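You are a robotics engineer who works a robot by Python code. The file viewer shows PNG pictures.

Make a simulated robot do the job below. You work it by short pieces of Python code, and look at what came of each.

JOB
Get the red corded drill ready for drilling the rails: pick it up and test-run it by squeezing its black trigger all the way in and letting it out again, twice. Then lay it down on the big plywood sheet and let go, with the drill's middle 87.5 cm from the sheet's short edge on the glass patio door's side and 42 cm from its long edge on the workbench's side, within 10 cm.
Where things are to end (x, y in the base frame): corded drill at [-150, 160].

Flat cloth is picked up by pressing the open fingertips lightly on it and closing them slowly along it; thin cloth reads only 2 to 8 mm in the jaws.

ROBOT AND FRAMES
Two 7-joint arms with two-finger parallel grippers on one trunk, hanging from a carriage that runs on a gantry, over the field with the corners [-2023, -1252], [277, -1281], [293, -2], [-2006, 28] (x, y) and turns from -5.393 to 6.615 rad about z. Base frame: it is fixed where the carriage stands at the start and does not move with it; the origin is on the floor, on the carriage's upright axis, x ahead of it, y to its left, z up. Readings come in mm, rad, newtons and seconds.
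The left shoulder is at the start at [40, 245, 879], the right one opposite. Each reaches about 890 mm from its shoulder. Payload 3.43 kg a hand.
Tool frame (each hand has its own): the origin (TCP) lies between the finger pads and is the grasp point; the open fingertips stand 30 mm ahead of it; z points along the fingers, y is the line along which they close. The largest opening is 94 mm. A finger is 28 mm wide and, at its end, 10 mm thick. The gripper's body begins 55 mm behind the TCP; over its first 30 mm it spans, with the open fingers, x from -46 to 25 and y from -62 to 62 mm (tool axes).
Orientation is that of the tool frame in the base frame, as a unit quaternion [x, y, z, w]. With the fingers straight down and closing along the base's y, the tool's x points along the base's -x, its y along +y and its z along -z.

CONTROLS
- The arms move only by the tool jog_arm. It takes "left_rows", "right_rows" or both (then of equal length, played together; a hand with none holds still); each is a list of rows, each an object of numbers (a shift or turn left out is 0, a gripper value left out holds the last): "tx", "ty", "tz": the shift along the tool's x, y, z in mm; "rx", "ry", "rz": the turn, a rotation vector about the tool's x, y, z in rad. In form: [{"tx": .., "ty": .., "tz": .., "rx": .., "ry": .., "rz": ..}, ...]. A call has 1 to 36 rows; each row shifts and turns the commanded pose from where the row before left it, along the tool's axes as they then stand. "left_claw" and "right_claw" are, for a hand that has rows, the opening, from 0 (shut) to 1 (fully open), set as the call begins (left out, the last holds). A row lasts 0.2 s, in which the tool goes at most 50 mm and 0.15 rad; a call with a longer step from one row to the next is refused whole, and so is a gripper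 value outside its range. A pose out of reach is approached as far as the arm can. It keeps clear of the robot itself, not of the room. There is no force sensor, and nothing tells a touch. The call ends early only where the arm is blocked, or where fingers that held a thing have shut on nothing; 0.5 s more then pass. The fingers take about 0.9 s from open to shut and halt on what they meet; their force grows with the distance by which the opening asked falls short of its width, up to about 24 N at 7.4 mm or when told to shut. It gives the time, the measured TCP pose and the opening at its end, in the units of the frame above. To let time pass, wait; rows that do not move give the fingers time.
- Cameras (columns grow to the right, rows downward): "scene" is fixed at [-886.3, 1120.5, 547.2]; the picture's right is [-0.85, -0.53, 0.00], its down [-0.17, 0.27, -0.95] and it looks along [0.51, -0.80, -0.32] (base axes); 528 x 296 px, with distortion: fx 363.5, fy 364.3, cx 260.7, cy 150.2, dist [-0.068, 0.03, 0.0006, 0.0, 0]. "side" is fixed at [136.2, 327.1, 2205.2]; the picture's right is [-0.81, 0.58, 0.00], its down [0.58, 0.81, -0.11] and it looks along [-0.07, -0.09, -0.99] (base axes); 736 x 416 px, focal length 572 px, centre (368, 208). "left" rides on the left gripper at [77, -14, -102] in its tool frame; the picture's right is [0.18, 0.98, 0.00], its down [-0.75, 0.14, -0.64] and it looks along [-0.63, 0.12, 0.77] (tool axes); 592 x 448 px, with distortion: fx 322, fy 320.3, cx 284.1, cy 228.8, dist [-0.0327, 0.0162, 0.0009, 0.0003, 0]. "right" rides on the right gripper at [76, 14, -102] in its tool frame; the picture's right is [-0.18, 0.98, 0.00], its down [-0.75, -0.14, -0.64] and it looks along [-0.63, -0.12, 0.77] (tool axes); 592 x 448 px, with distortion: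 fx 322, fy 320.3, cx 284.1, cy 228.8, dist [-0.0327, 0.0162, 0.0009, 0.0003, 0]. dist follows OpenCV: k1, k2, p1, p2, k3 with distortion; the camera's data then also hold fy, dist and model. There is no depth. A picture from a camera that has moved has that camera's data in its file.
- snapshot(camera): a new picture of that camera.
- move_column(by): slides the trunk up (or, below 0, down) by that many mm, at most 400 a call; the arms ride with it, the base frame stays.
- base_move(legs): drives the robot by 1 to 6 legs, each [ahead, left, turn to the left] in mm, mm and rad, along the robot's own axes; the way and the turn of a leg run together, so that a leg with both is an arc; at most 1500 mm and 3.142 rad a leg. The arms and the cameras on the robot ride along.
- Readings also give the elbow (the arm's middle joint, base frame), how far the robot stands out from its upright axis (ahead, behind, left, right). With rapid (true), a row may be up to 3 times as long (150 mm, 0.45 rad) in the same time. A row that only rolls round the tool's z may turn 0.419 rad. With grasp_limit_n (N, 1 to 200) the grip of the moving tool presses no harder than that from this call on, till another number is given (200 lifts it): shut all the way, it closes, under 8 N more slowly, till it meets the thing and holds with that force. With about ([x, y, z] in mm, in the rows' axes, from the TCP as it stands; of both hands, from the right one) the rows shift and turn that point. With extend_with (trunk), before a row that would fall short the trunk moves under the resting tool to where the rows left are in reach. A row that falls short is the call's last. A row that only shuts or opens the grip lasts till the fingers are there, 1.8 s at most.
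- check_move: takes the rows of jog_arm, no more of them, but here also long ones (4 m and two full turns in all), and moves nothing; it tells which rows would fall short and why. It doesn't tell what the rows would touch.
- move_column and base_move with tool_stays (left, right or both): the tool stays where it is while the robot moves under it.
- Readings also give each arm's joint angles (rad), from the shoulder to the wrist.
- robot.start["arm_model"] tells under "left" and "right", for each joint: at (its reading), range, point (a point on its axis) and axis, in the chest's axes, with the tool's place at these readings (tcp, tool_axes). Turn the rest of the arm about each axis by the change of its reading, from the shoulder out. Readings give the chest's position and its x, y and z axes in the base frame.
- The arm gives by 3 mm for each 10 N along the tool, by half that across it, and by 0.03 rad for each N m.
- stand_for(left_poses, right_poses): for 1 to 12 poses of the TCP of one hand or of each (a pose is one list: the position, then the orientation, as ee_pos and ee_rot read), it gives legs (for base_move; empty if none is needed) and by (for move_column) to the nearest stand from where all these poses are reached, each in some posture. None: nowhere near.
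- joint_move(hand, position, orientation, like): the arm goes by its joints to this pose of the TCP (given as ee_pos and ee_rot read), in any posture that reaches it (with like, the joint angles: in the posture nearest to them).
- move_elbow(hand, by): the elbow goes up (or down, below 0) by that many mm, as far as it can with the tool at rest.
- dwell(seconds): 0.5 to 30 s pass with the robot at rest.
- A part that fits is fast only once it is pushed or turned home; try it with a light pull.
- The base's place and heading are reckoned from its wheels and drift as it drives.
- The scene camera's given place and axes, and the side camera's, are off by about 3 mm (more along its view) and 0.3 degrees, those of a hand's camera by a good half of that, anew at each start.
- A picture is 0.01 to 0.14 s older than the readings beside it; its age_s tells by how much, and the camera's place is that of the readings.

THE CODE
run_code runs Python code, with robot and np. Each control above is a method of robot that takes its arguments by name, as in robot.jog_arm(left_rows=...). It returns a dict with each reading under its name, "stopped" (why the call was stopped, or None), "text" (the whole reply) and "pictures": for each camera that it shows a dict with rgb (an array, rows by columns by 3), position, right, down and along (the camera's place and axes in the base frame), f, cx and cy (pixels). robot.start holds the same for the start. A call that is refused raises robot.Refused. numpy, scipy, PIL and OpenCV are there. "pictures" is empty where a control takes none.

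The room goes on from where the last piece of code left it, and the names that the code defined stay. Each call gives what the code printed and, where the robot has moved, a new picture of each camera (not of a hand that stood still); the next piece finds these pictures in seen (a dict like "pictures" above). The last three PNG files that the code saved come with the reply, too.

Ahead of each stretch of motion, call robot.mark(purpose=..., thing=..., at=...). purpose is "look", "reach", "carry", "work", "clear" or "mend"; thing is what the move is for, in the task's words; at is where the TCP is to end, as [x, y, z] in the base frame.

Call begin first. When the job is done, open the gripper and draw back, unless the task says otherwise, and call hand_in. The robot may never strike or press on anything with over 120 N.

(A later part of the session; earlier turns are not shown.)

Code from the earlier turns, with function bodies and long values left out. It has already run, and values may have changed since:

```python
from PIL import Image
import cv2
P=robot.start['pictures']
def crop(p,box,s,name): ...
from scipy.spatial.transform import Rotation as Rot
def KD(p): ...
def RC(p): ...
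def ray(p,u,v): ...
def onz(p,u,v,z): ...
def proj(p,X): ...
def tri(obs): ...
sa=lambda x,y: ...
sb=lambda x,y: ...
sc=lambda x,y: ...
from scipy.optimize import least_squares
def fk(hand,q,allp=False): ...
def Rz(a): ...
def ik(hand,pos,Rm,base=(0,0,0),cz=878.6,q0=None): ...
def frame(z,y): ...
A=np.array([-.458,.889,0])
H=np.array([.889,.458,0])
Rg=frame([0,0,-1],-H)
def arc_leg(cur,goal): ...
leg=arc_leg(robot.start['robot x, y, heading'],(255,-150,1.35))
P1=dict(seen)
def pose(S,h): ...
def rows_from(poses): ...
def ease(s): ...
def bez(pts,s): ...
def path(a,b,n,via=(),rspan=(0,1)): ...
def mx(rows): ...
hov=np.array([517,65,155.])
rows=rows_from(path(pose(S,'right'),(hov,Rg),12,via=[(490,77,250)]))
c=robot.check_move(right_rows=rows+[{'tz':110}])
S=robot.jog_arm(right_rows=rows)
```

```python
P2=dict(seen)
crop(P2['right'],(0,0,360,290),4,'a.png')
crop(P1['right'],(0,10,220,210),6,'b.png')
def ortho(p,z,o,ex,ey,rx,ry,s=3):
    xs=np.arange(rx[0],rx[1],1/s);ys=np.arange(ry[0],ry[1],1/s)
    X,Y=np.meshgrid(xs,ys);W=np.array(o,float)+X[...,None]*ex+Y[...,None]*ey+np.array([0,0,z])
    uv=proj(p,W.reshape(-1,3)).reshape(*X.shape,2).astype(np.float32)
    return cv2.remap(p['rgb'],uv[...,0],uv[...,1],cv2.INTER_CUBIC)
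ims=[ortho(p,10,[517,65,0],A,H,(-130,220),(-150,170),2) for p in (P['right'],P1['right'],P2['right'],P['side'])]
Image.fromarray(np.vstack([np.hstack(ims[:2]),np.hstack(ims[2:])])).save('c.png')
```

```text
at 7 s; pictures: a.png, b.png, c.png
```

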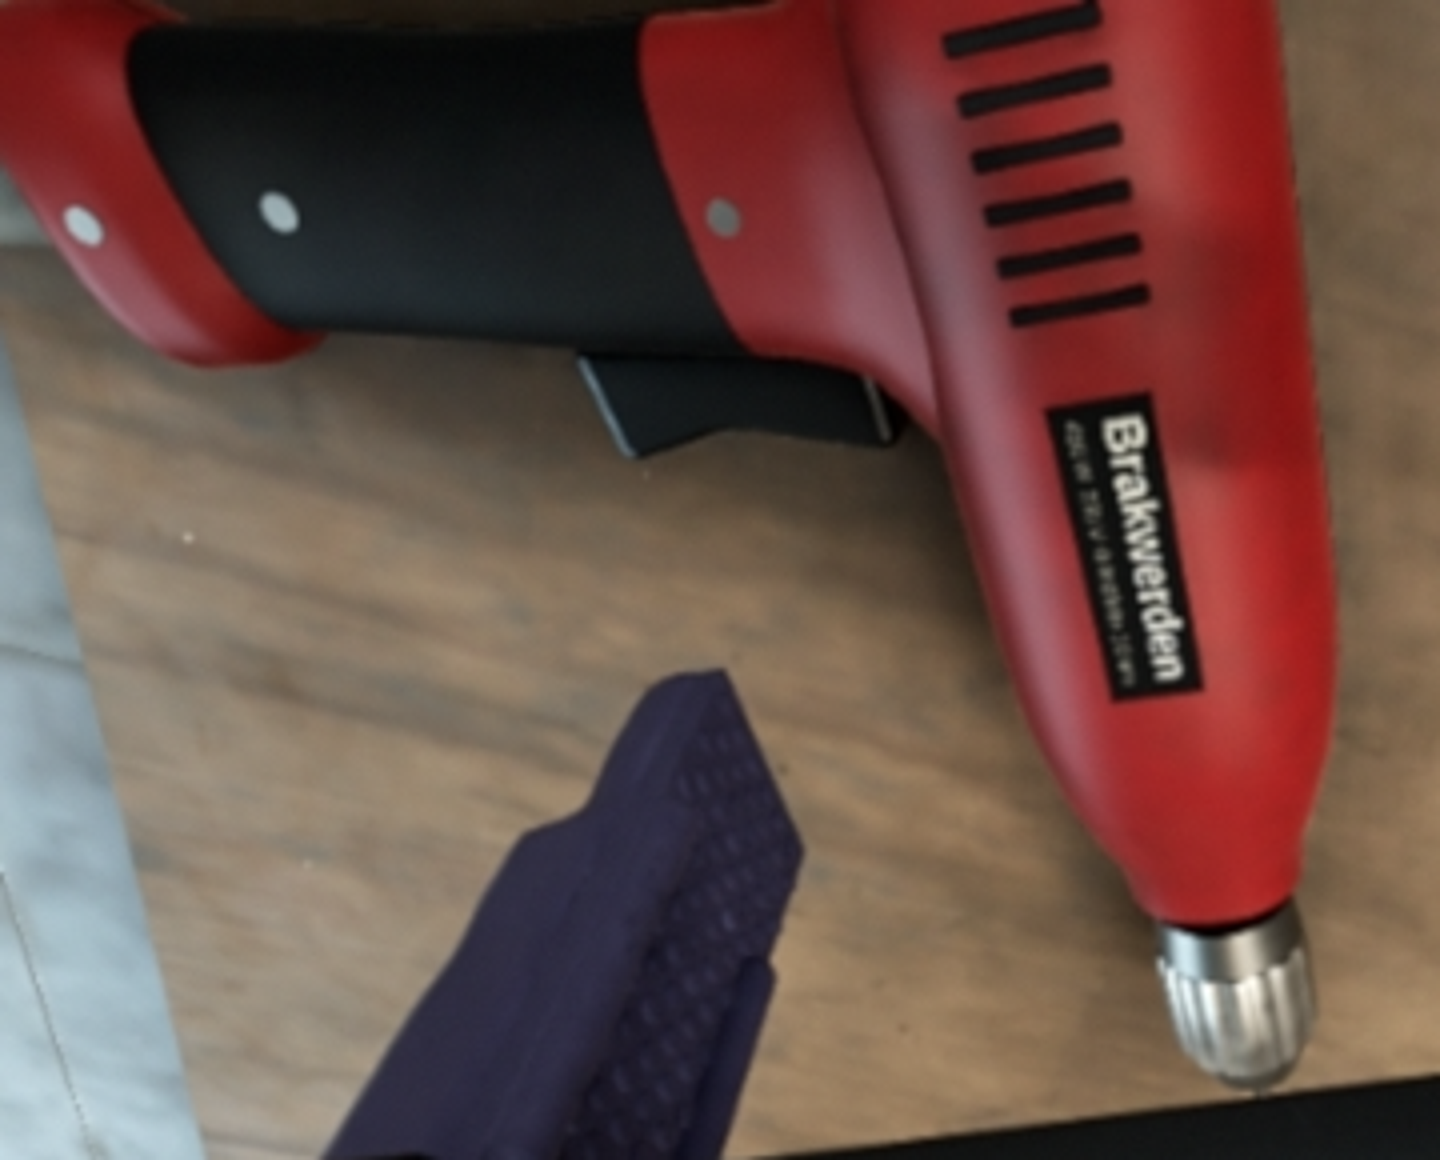

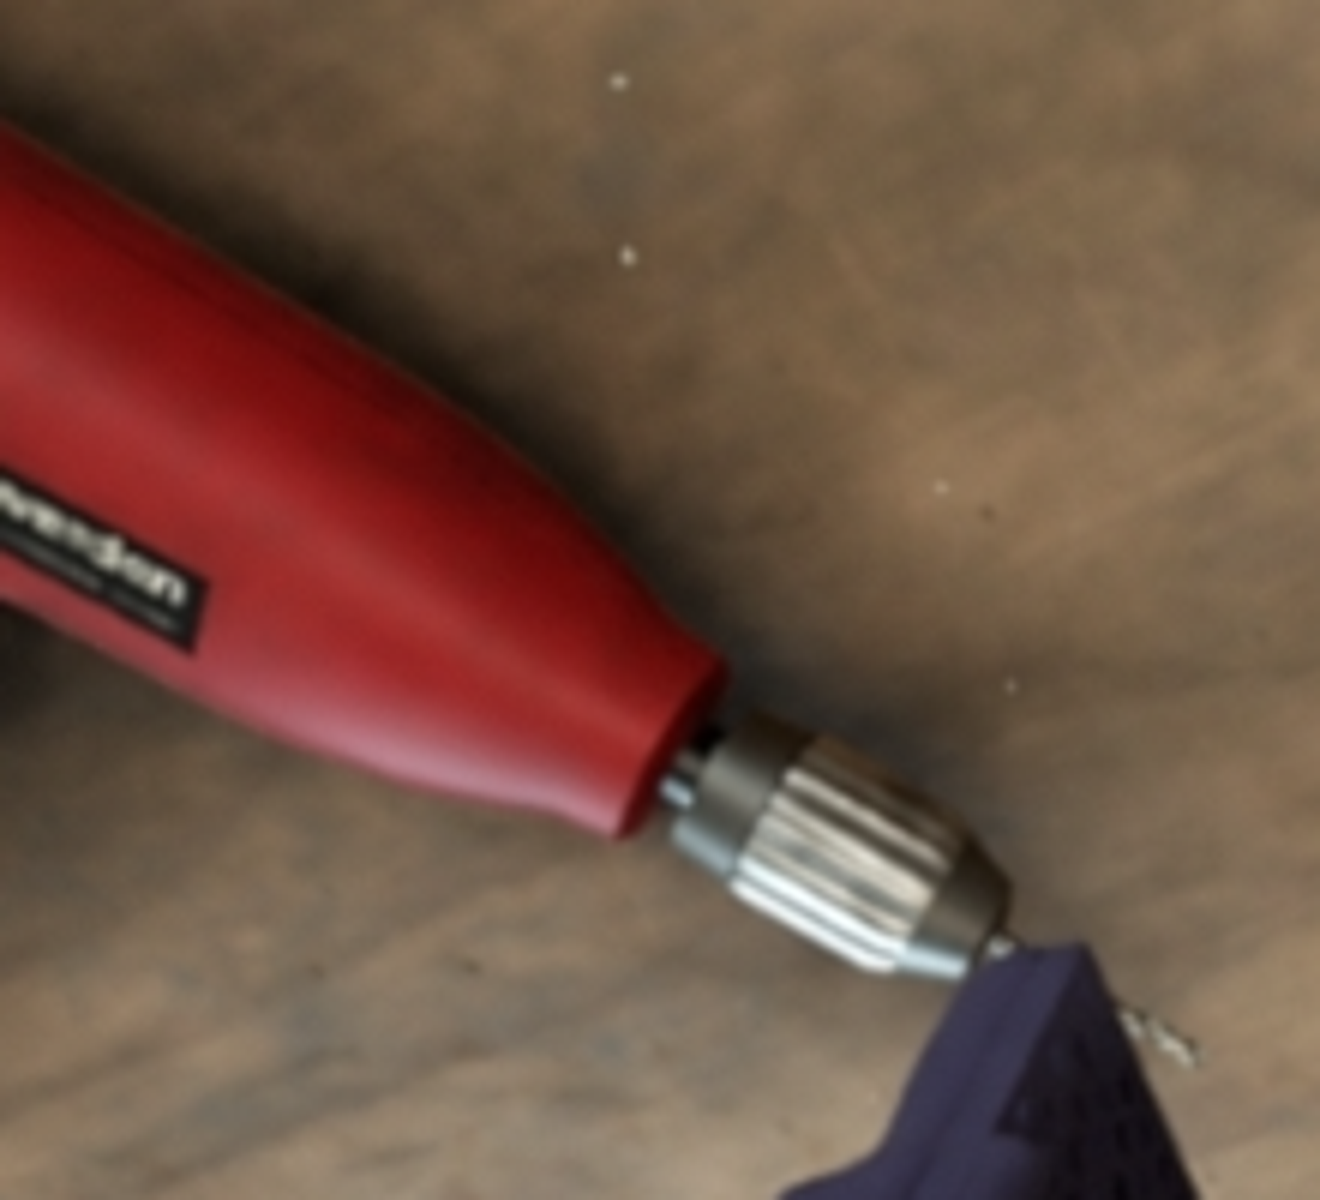

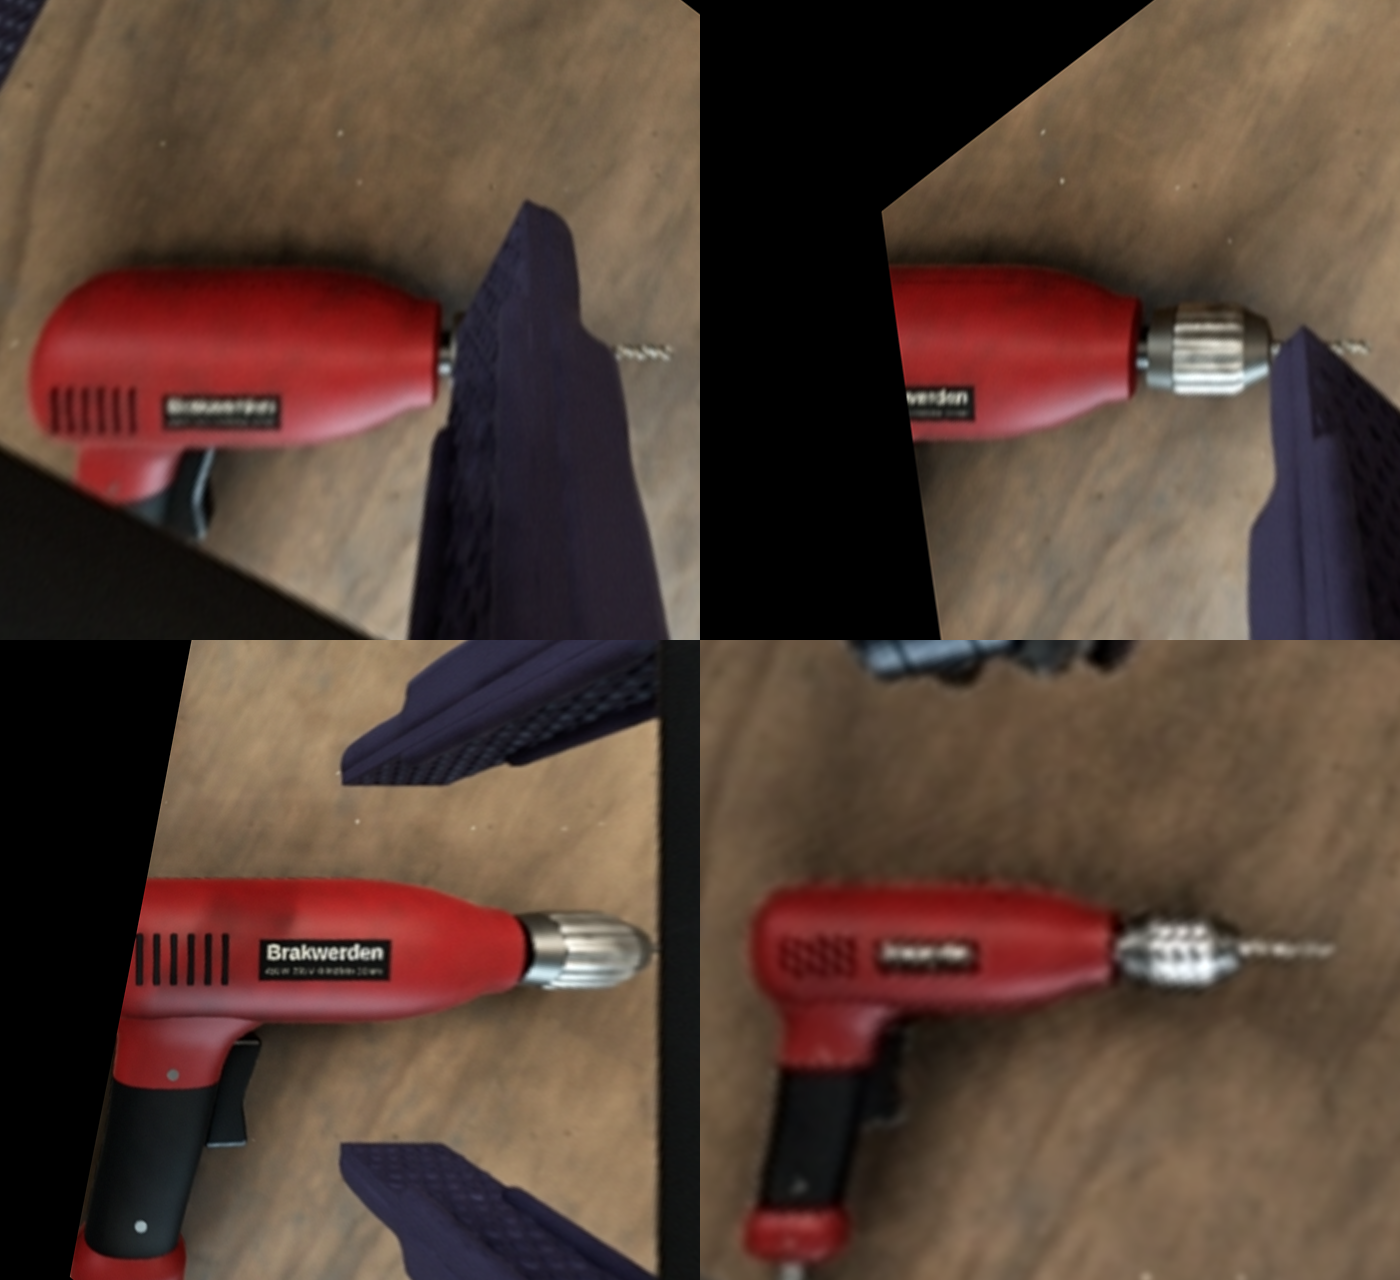

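```python
O=np.array([517,65,0.])
def ah(X): X=np.array(X)-O; return np.array([X@A,X@H,X[2]])
def oo(p,x,y):
    W=O+(-130+x/2)*A+(-150+y/2)*H+[0,0,10]; return (p,*proj(p,W)[0])
s2=lambda x,y:(P2['right'],x/4-.5,y/4-.5)
s1=lambda x,y:(P1['right'],x/6-.5,10+y/6-.5)
sl=lambda x,y:(P['left'],x/5-.5,110+y/5-.5)
def T(n,obs):
    X,e=tri(obs);print(n,ah(X),e);return X
T('speck1',[s1(628,256),oo(P2['right'],357,181)])
T('speck1',[s1(628,256),oo(P2['right'],357,181),sc(348,178)])
T('speck2',[s1(940,488),oo(P2['right'],473,188)])
T('speck3',[s1(1011,686),oo(P2['right'],527,243)])
T('lab front top',[s1(210,580),s2(1204,690),sc(420,443)])
T('lab front bot',[s1(194,656),s2(1114,704),sc(440,470)])
T('lab rear top',[s2(1150,392),sc(289,512)])
T('lab rear bot',[s2(1045,410),sc(307,538)])
T('screw',[s2(723,217),sc(302,606)])
T('trig lip top',[s2(632,458),sc(415,594)])
T('tip',[s1(1197,1058),sc(941,95),sl(605,165)])
# barrel circle from silhouettes (ortho rows at a=0)
Ls=[]
for p,x,ys in ((P['right'],260,(267,446)),(P1['right'],260,(265,440)),(P2['right'],310,(239,383))):
    for y in ys:
        c=ah(p['position'])[1:];w=np.array([-150+y/2,10]);d=(w-c)/np.linalg.norm(w-c);Ls.append((c,np.array([-d[1],d[0]])))
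s=least_squares(lambda v:[abs((v[:2]-c)@n)-v[2] for c,n in Ls],[0,42,31]);print(s.x,s.fun)
im=ortho(P2['right'],37,O,A,H,(-110,160),(-50,170),5).copy()
for a in range(-100,160,20):
    cv2.line(im,((a+110)*5,0),((a+110)*5,1100),(0,255,0),1);cv2.putText(im,str(a),((a+110)*5+2,14),0,.5,(255,255,0))
for h in range(-40,170,20):
    cv2.line(im,(0,(h+50)*5),(1350,(h+50)*5),(0,255,0),1);cv2.putText(im,str(h),(2,(h+50)*5-2),0,.5,(255,255,0))
Image.fromarray(im).save('a.png')
```

```text
speck1 [ 49.937 -59.418   8.057] [0.6, 0.6]
speck1 [ 49.576 -59.226   8.848] [0.9, 0.7, 0.7]
speck2 [107.97  -55.936   8.526] [0.5, 0.5]
speck3 [134.678 -28.772   8.419] [0.2, 0.2]
lab front top [30.749 -2.72  71.255] [0.7, 0.8, 0.9]
lab front bot [30.512 12.186 70.455] [1.2, 0.3, 1.2]
lab rear top [-18.311  -2.676  70.744] [1.0, 1.0]
lab rear bot [-19.629  11.661  70.753] [0.3, 0.3]
screw [-49.513  53.68   53.034] [0.4, 0.4]
trig lip top [-17.574  84.508  43.783] [1.3, 1.3]
tip [199.893   1.876  39.703] [1.0, 1.5, 2.5]
[ 3.065 39.787 32.206] [ 0.306  0.365  0.483  0.688 -0.846 -0.995]
at 7 s; pictures: a.png
```

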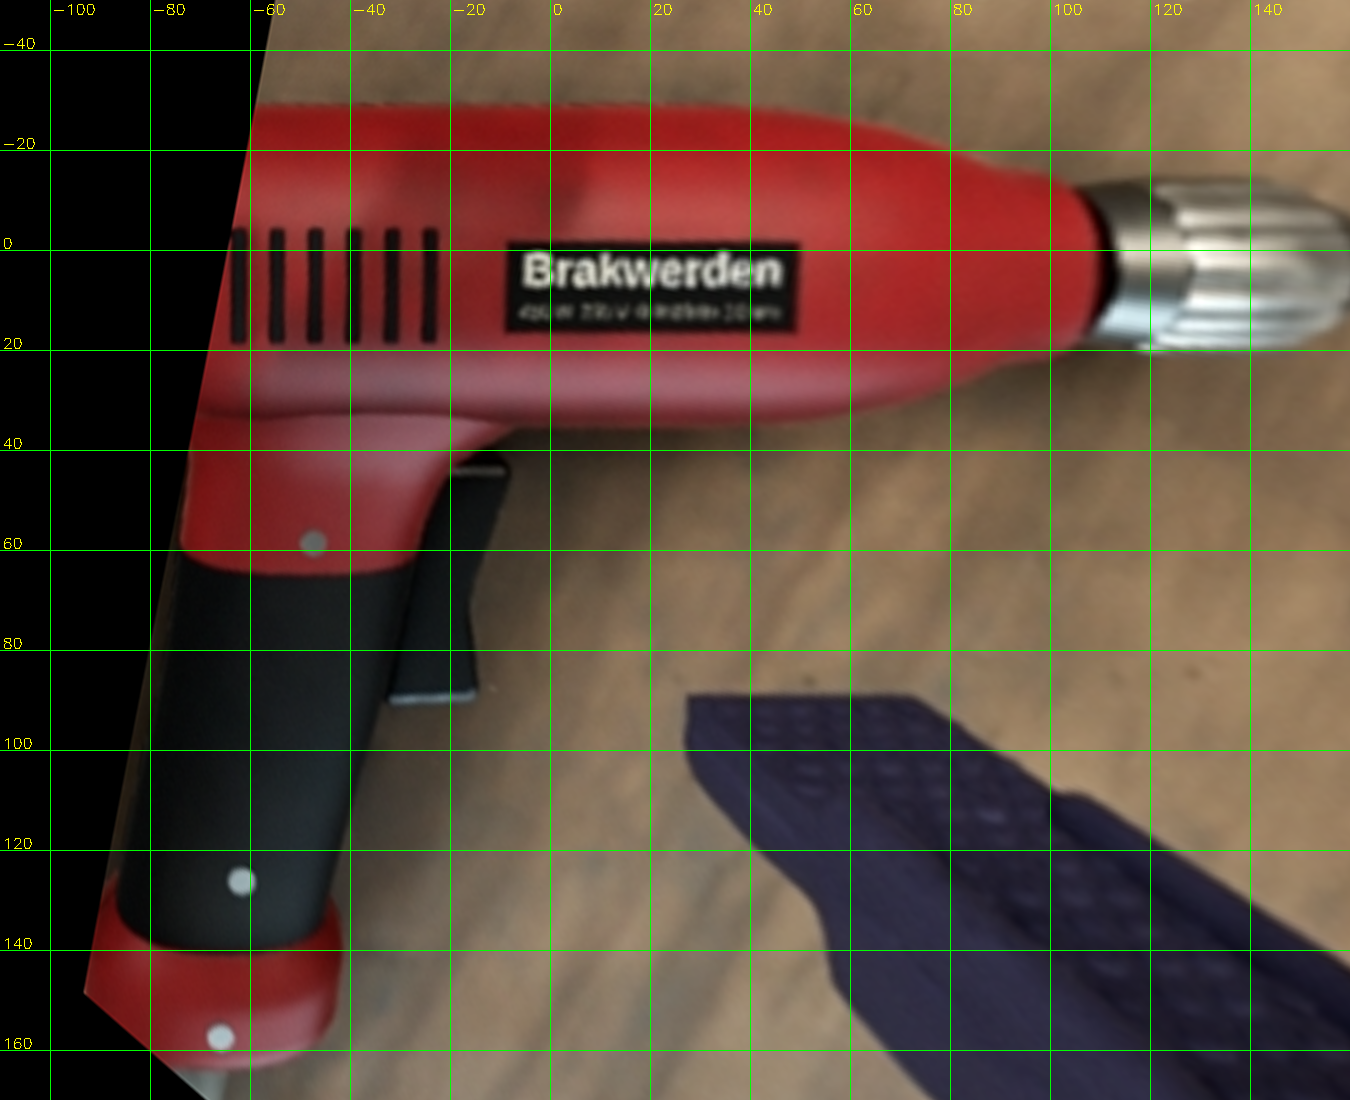

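```python
G=O+9*A+3*H+[0,0,45]
def chest(S):
    ax=np.array(S['chest axes']);return (S['chest position'][0],S['chest position'][1],np.arctan2(ax[0,1],ax[0,0]))
b=chest(S);B=Rz(b[2]);b0=np.array([b[0],b[1],0])
rk=np.radians(12)
n=np.cos(rk)*A+np.sin(rk)*H
RLg=frame([0,0,1],n); pLg=O-45*A+75*H+[0,0,23]
relp=Rg.T@(pLg-G);relR=Rg.T@RLg
for tp in ([330,-60,420],[330,0,400],[300,-40,400],[320,-80,440]):
    Tp=b0+B@tp;TR=B@frame([0,1,0],[0,0,1])
    Lp=Tp+TR@relp;LR=TR@relR
    print(tp,Tp,ik('right',Tp,TR,b),'\n   ',ik('left',Lp,LR,b),ik('left',Lp-LR[:,2]*90,LR,b))
    r=rows_from([pose(S,'right'),(G,Rg),(G+[0,0,150],Rg),(Tp,TR),(Tp,TR),(Tp,TR),(Tp,TR)])
    l0=pose(S,'left')
    l=rows_from([l0,l0,l0,(Lp-LR[:,2]*90,LR),(Lp-LR[:,2]*30,LR),(Lp,LR),(Lp+LR[:,2]*10,LR)])
    print(robot.check_move(right_rows=r,left_rows=l)['text'])
```

```text
[330, -60, 420] [392.907 152.883 420.   ] (array([ 0.129,  0.616, -0.718,  1.468, -0.913,  0.682,  1.601]), 0.0, 0.55) 
    (array([ 0.055,  0.301, -0.674,  1.181, -1.039,  0.525, -0.086]), 0.0, 0.43) (array([ 0.07 ,  0.502, -0.728,  1.229, -1.036,  0.706, -0.055]), 0.0, 0.43)
every row is in reach
[330, 0, 400] [334.774 167.733 400.   ] (array([ 0.153,  0.465, -0.748,  1.365, -0.916,  0.599,  1.542]), 0.0, 0.55) 
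    (array([ 0.114,  0.414, -0.775,  1.107, -1.03 ,  0.703, -0.11 ]), 0.0, 0.44) (array([ 0.171,  0.598, -0.901,  1.104, -1.006,  0.918, -0.098]), 0.0, 0.46)
every row is in reach
[300, -40, 400] [366.105 128.767 400.   ] (array([ 0.071,  0.576, -0.729,  1.459, -0.902,  0.648,  1.537]), 0.0, 0.56) 
    (array([ 0.02 ,  0.341, -0.708,  1.155, -1.034,  0.586, -0.148]), 0.0, 0.43) (array([ 0.047,  0.537, -0.782,  1.187, -1.026,  0.777, -0.125]), 0.0, 0.44)
every row is in reach
[320, -80, 440] [409.81  138.245 440.   ] (array([ 0.072,  0.688, -0.666,  1.575, -0.902,  0.686,  1.648]), 0.0, 0.56) 
    (array([-0.012,  0.276, -0.62 ,  1.293, -1.037,  0.428, -0.051]), 0.0, 0.43) (array([-0.012,  0.483, -0.641,  1.355, -1.039,  0.603, -0.013]), 0.0, 0.43)
every row is in reach
at 7 s; pictures: scene, side
```

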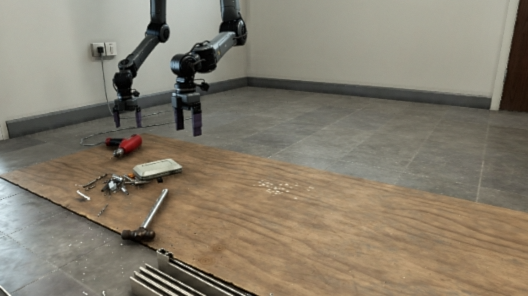

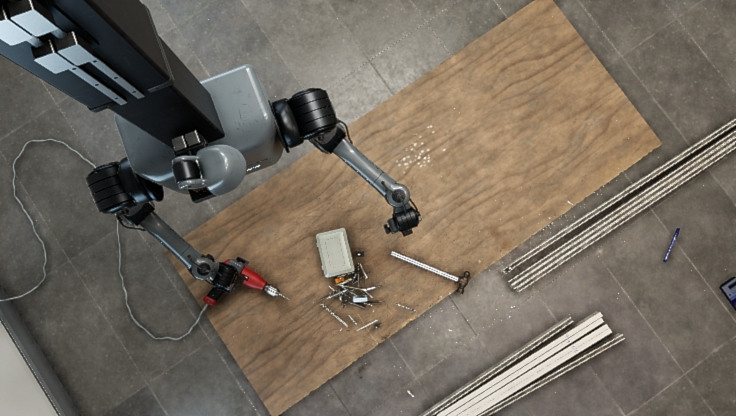

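```python
robot.mark(purpose="reach",thing="red corded drill",at=[float(x) for x in G])
rows=rows_from(path(pose(S,'right'),(G,Rg),8,via=[G+[0,0,80]]));print(mx(rows),G)
S=robot.jog_arm(right_rows=rows);print(S['text'])
print(ah(S['right_ee_pos']))
```

```text
(np.float64(21.83022384089689), np.float64(0.0011029850458467742)) [515.545  74.375  45.   ]
time: 8.7
left_ee_pos: [-57.0, 263.5, 256.1]
left_ee_rot: [-0.614, 0.789, 0.001, 0.0]
left_opening: 94.0
left_joint angles: [-0.164, 0.019, 0.504, 1.534, -0.513, -1.375, 0.009]
left_elbow: [0.8, -74.2, 542.4]
right_ee_pos: [514.6, 76.2, 46.1]
right_ee_rot: [0.855, -0.519, 0.001, 0.001]
right_opening: 94.0
right_joint angles: [0.147, 0.093, -0.574, 0.534, -0.19, -0.6, -0.059]
right_elbow: [536.5, -106.7, 549.2]
right joints allow a turn about the tool's z of: [2.269, -4.887]
trunk travel left (down, up): [-32.0, 749.0]
robot x, y, heading: [256.1, -151.0, 1.327]
stands out: [371.0, 94.0, 466.0, 335.0]
chest position: [253.1, -152.0, 878.2]
chest axes: [[0.2475, 0.9689, 0.0], [-0.9689, 0.2475, 0.0], [0.0, 0.0, 1.0]]
[11.056  2.996 46.1  ]
at 9 s; pictures: scene, right, side
```

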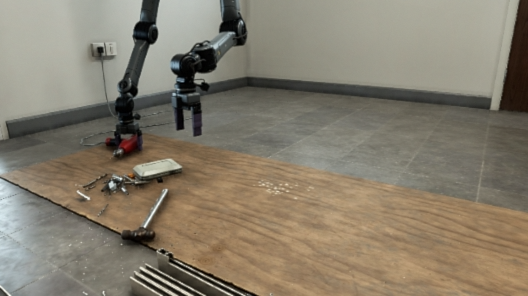

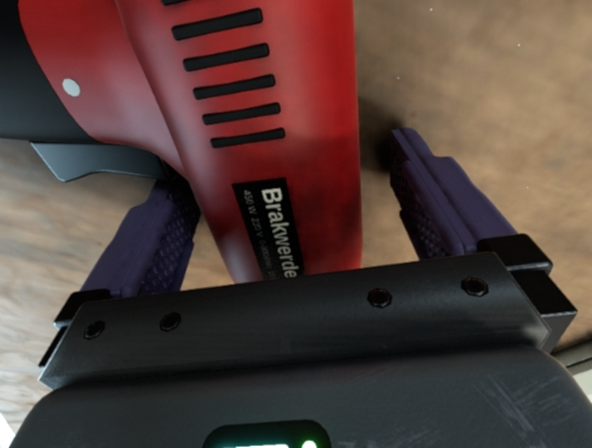

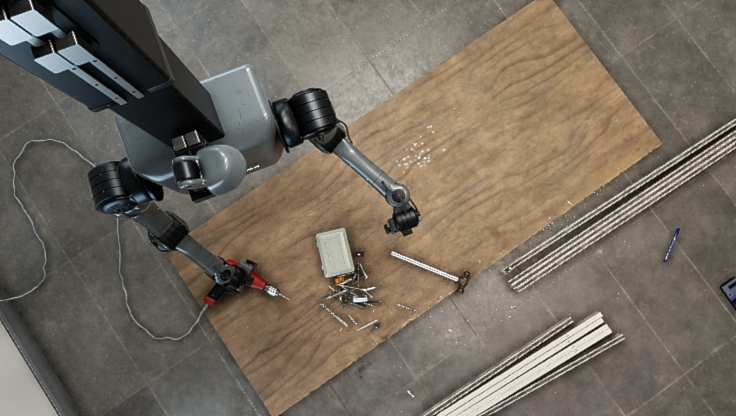

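```python
P3=dict(seen)
crop(P3['right'],(0,0,320,290),4,'a.png')
im=ortho(P3['right'],45,O,A,H,(-80,60),(-50,110),7).copy()
for a in range(-80,60,10):
    cv2.line(im,((a+80)*7,0),((a+80)*7,1200),(0,255,0),1);cv2.putText(im,str(a),((a+80)*7+2,14),0,.5,(255,255,0))
for h in range(-40,110,10):
    cv2.line(im,(0,(h+50)*7),(1350,(h+50)*7),(0,255,0),1);cv2.putText(im,str(h),(2,(h+50)*7-2),0,.5,(255,255,0))
Image.fromarray(im).save('b.png')
T('screw',[s2(723,217),(P3['right'],71,87)])
T('lip',[s2(636,457),(P3['right'],65,182)])
T('lab rear top',[s2(1150,392),(P3['right'],286,177)])
T('lab rear bot',[s2(1045,410),(P3['right'],231,183)])
```

```text
screw [-49.026  54.797  48.661] [0.1, 0.1]
lip [-14.079  88.173  36.225] [0.6, 0.6]
lab rear top [-18.413  -4.185  69.321] [0.9, 0.9]
lab rear bot [-17.806  12.108  66.464] [0.4, 0.4]
at 9 s; pictures: a.png, b.png
```

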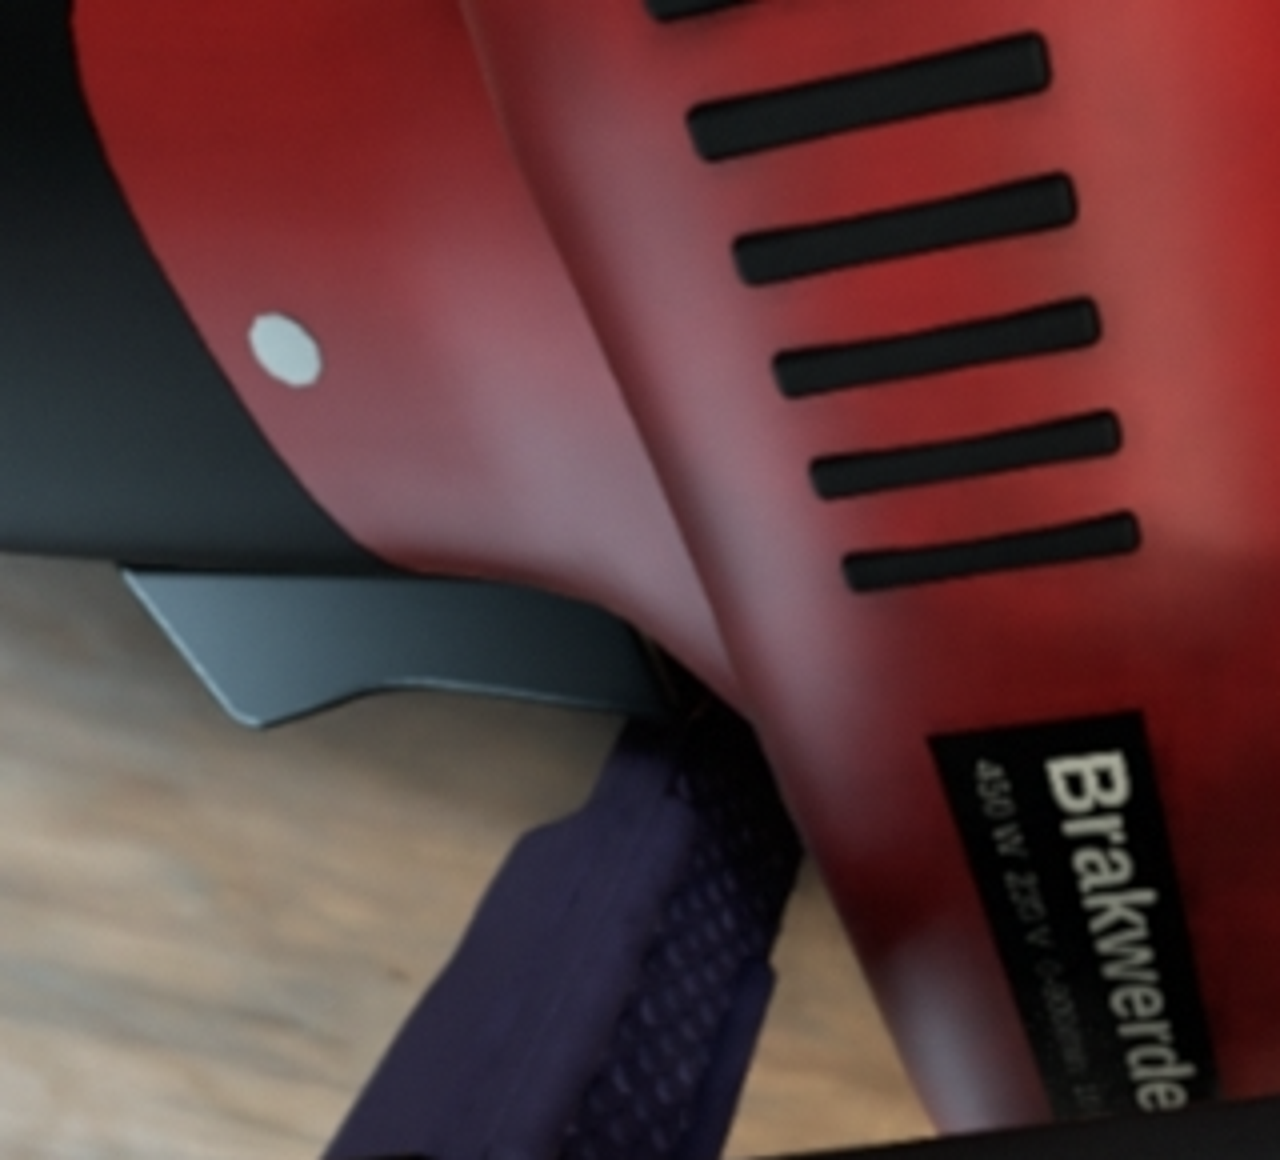

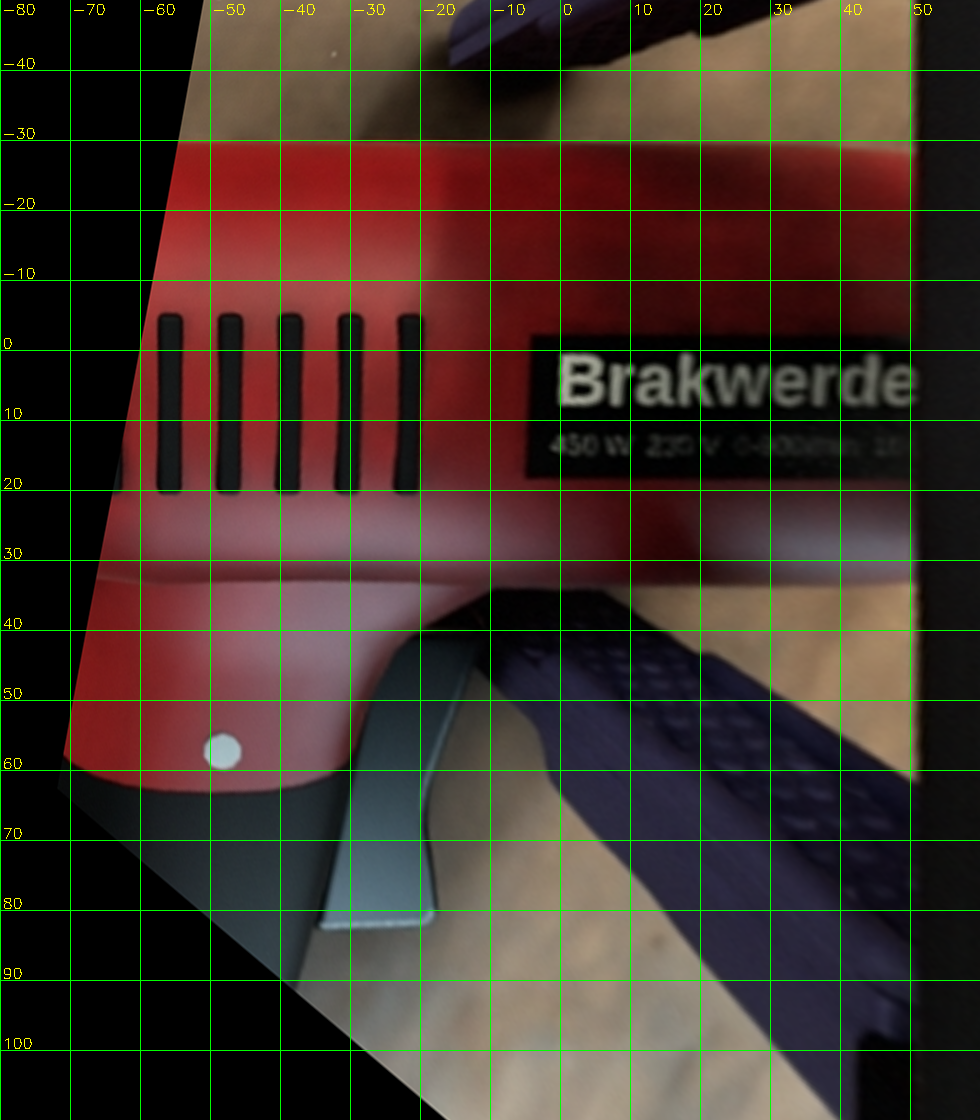

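```python
S=robot.jog_arm(right_rows=[{}],right_claw=0.0);print(S['right_opening'],S['right_ee_pos'],S['stopped'])
Sg=S;Pg=S['pictures']
if 55<S['right_opening']<68:
    up=np.array(S['right_ee_pos'])+[0,0,50]
    robot.mark(purpose="carry",thing="red corded drill",at=[float(x) for x in up])
    rows=rows_from(path(pose(S,'right'),(up,pose(S,'right')[1]),6))
    S=robot.jog_arm(right_rows=rows);print(S['text'])
    Image.fromarray(np.hstack([Pg['right']['rgb'],S['pictures']['right']['rgb']])).save('a.png')
    crop(S['pictures']['scene'],(60,80,200,190),7,'b.png')
```

```text
66.1 [513.8, 76.7, 45.7] None
time: 11.7
left_ee_pos: [-56.6, 262.1, 256.2]
left_ee_rot: [-0.614, 0.789, 0.0, 0.0]
left_opening: 94.0
left_joint angles: [-0.164, 0.019, 0.504, 1.534, -0.513, -1.375, 0.009]
left_elbow: [0.8, -74.2, 542.4]
right_ee_pos: [514.6, 72.4, 96.5]
right_ee_rot: [0.855, -0.519, -0.003, 0.004]
right_opening: 65.4
right_joint angles: [-0.031, 0.22, -0.52, 0.997, -0.278, -0.84, 0.017]
right_elbow: [565.7, -173.1, 541.0]
right joints allow a turn about the tool's z of: [1.92, -4.887]
trunk travel left (down, up): [-32.0, 749.0]
robot x, y, heading: [256.1, -151.0, 1.327]
stands out: [370.0, 94.0, 467.0, 381.0]
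chest position: [253.5, -151.9, 879.3]
chest axes: [[0.2475, 0.9689, -0.0006], [-0.9689, 0.2475, 0.0003], [0.0004, 0.0005, 1.0]]
Traceback (most recent call last):
  File "code12", line 9, in <module>
    Image.fromarray(np.hstack([Pg['right']['rgb'],S['pictures']['right']['rgb']])).save('a.png')
                               ~~^^^^^^^^^
KeyError: 'right'
at 12 s; pictures: scene, right, side
```

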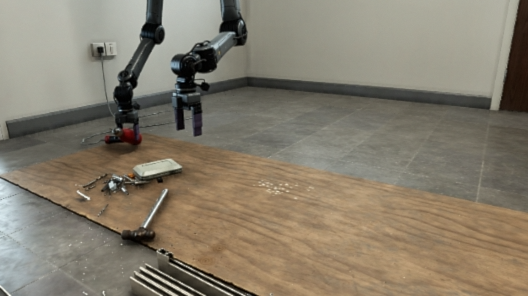

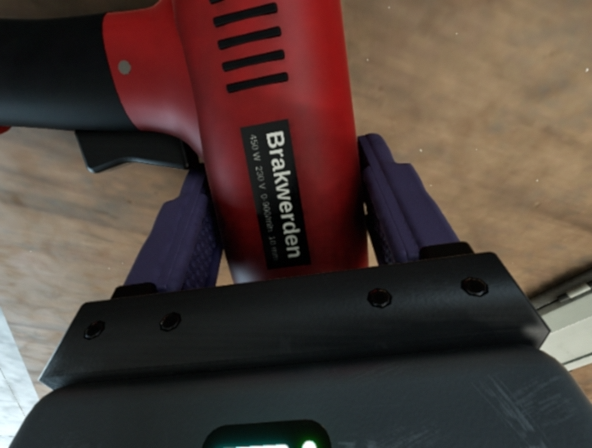

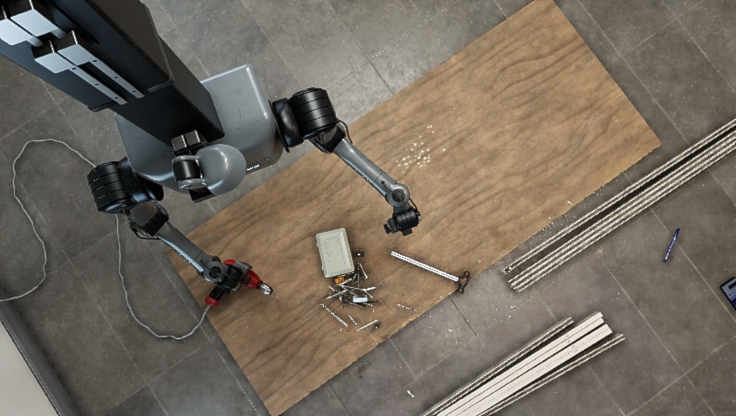

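```python
P4=dict(seen)
crop(P4['scene'],(85,95,175,165),12,'a.png')
crop(P4['right'],(0,0,400,300),3,'b.png')
crop(P4['side'],(180,235,320,335),8,'c.png')
```

```text
at 12 s; pictures: a.png, b.png, c.png
```

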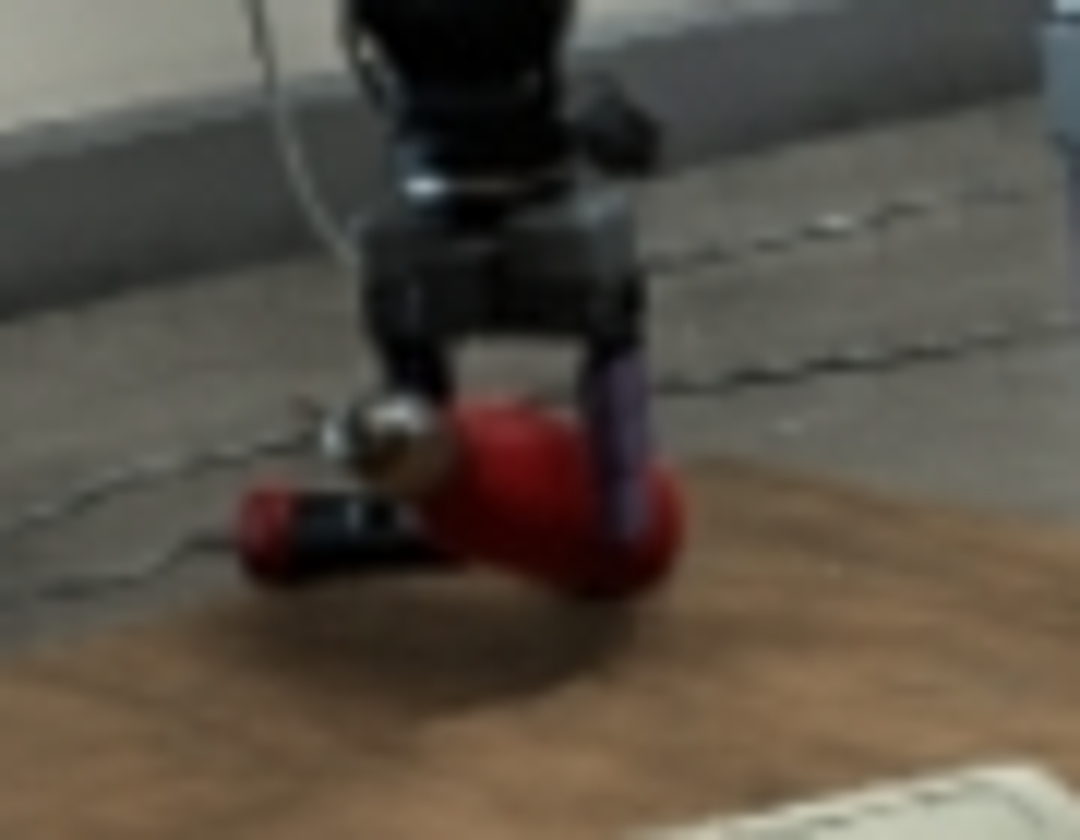

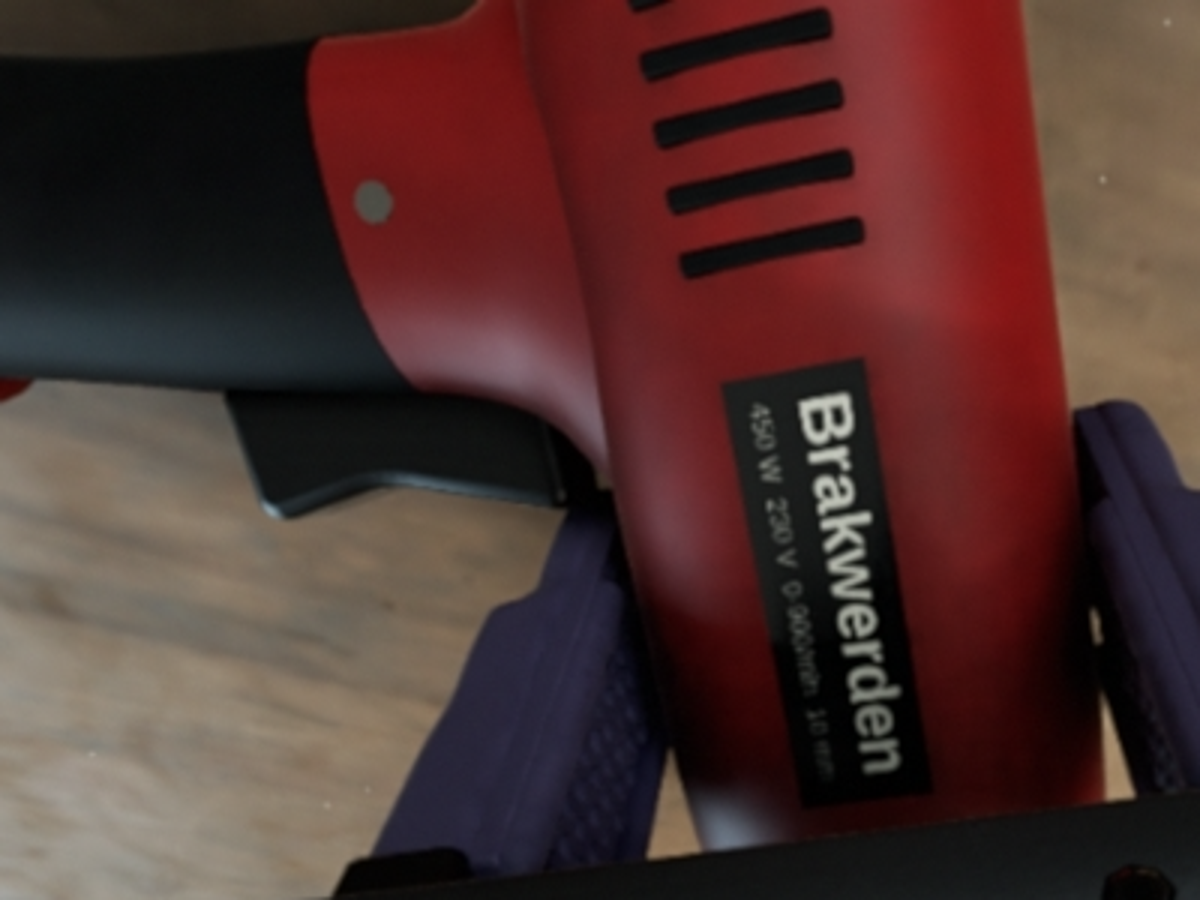

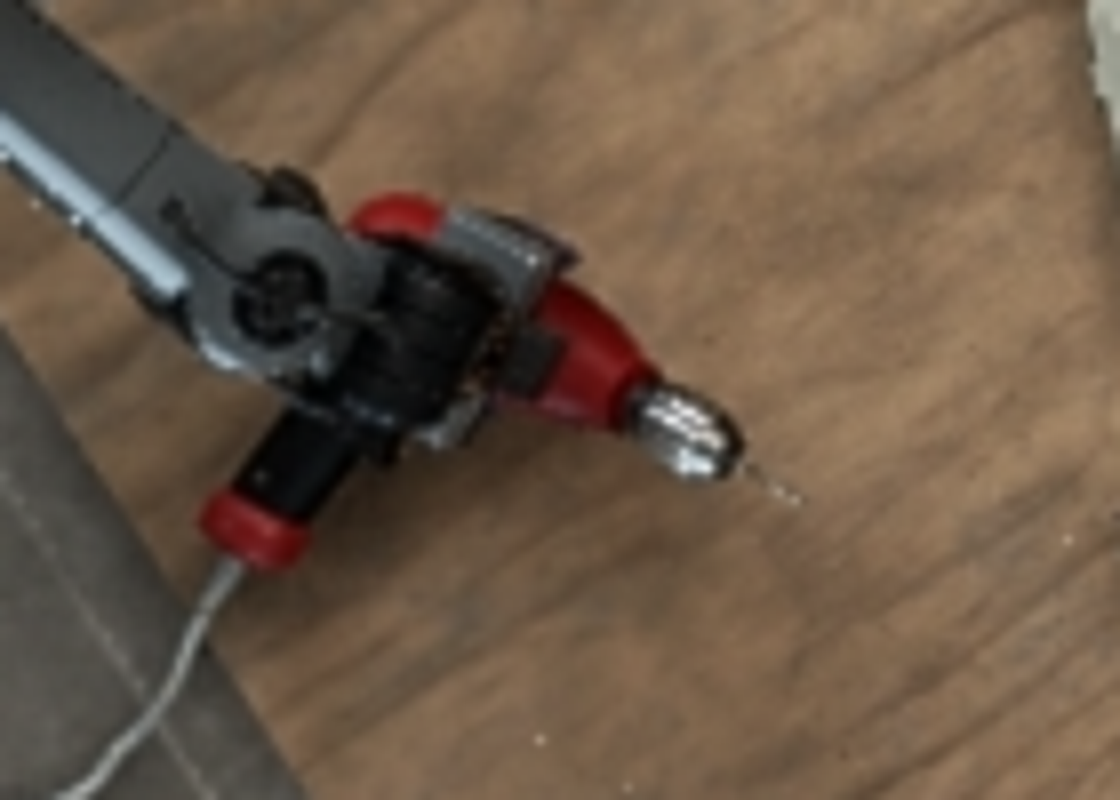

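```python
s3=lambda x,y:(P3['right'],x/4-.5,y/4-.5)
M={}
for k,obs in dict(screw=[s2(723,217),s3(285,349),sc(302,606)],
  lip=[s2(634,456),s3(252,722)],
  lrt=[s2(1150,392),s3(1143,710),sc(289,512)],lrb=[s2(1045,410),s3(926,735),sc(307,538)],
  lft=[s1(210,580),s2(1204,690),sc(420,443)],lfb=[s1(194,656),s2(1114,704),sc(440,470)],
  v1t=[s2(1149,294),s3(1138,530)],v1b=[s2(1011,318),s3(845,574)],
  v4t=[s2(1120,134),s3(1075,200)],v4b=[s2(974,163),s3(738,260)],
  tip=[s1(1197,1058),sc(941,95),sl(605,165)]).items():
    M[k]=T(k,obs)
s4=lambda x,y:(P4['right'],x/3-.5,y/3-.5)
def fit(obs,x0=np.zeros(6)):
    def f(x):
        R=Rot.from_rotvec(x[:3]).as_matrix()
        return np.concatenate([proj(p,R@(M[k]-G)+G+x[3:])[0]-[u,v] for k,(p,u,v) in obs])
    s=least_squares(f,x0);R=Rot.from_rotvec(s.x[:3]).as_matrix()
    return s,(lambda X:(np.array(X)-G)@R.T+G+s.x[3:]),R
obs=[('screw',s4(373,202)),('lip',s4(275,508)),('lrt',s4(863,358)),('lrb',s4(722,384)),('lft',s4(933,793)),('lfb',s4(803,808)),('v1t',s4(863,230)),('v1b',s4(682,267)),('v4t',s4(831,22)),('v4b',s4(642,68))]
s,W,Rd=fit(obs);print(s.x,np.abs(s.fun).max(),np.degrees([s.x[:3]@A,s.x[:3]@H,s.x[2]]))
D=lambda a,h,z:O+a*A+h*H+[0,0,z]
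for k,X in dict(axis=D(11,3,40),rear=D(-70,3,40),hend=D(-70,148,31),tip=M['tip']).items(): print(k,ah(W(X)),(proj(P4['scene'],W(X))+.5-[85,95])*12,(proj(P4['side'],W(X))+.5-[180,235])*8,'| before',(proj(P4['scene'],X)+.5-[70,110])*8,(proj(P4['side'],X)+.5-[180,235])*8)
print(ah(S['right_ee_pos']))
a=np.array(Image.fromarray(P2['scene']['rgb']).crop((95,115,155,165)).resize((720,600),Image.BICUBIC))
b_=np.array(Image.fromarray(P4['scene']['rgb']).crop((95,115,155,165)).resize((720,600),Image.BICUBIC))
Image.fromarray(np.hstack([a,b_])).save('a.png')
p5=robot.snapshot(camera='right');print(p5['text'])
Image.fromarray(np.hstack([P4['right']['rgb'],p5['pictures']['right']['rgb']])).save('b.png')
```

```text
screw [-49.508  53.381  52.534] [0.2, 1.0, 0.8]
lip [-14.652  88.664  36.033] [0.2, 0.2]
lrt [-18.458  -3.542  70.769] [0.6, 1.6, 1.7]
lrb [-19.641  11.258  70.689] [0.7, 0.7, 0.2]
lft [30.749 -2.72  71.255] [0.7, 0.8, 0.9]
lfb [30.512 12.186 70.455] [1.2, 0.3, 1.2]
v1t [-31.119  -6.185  67.866] [0.7, 0.7]
v1b [-31.053  14.001  65.911] [0.4, 0.4]
v4t [-47.833  -4.995  47.474] [0.6, 0.6]
v4b [-50.593  14.757  62.158] [0.1, 0.1]
tip [199.893   1.876  39.703] [1.0, 1.5, 2.5]
[ 0.25   0.19   0.04  -2.289 -9.313 43.432] 16.61491165082627 [ 3.131 17.734  2.27 ]
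axis [ 5.19  -3.66  84.288] [[538.792 472.695]] [[518.407 327.765]] | before [[472.656 269.68 ]] [[542.721 345.834]]
rear [-71.906  -1.184  59.548] [[619.616 479.435]] [[382.319 256.253]] | before [[528.705 230.79 ]] [[391.718 266.554]]
hend [-62.311 142.963  44.078] [[283.094 514.219]] [[259.467 541.968]] | before [[309.735 239.259]] [[247.474 542.667]]
tip [185.    -10.575 141.749] [[320.787 455.007]] [[851.783 499.959]] | before [[323.019 375.766]] [[898.364 529.723]]
[ 7.678  1.256 96.5  ]
taken
at 12 s; pictures: a.png, b.png
```

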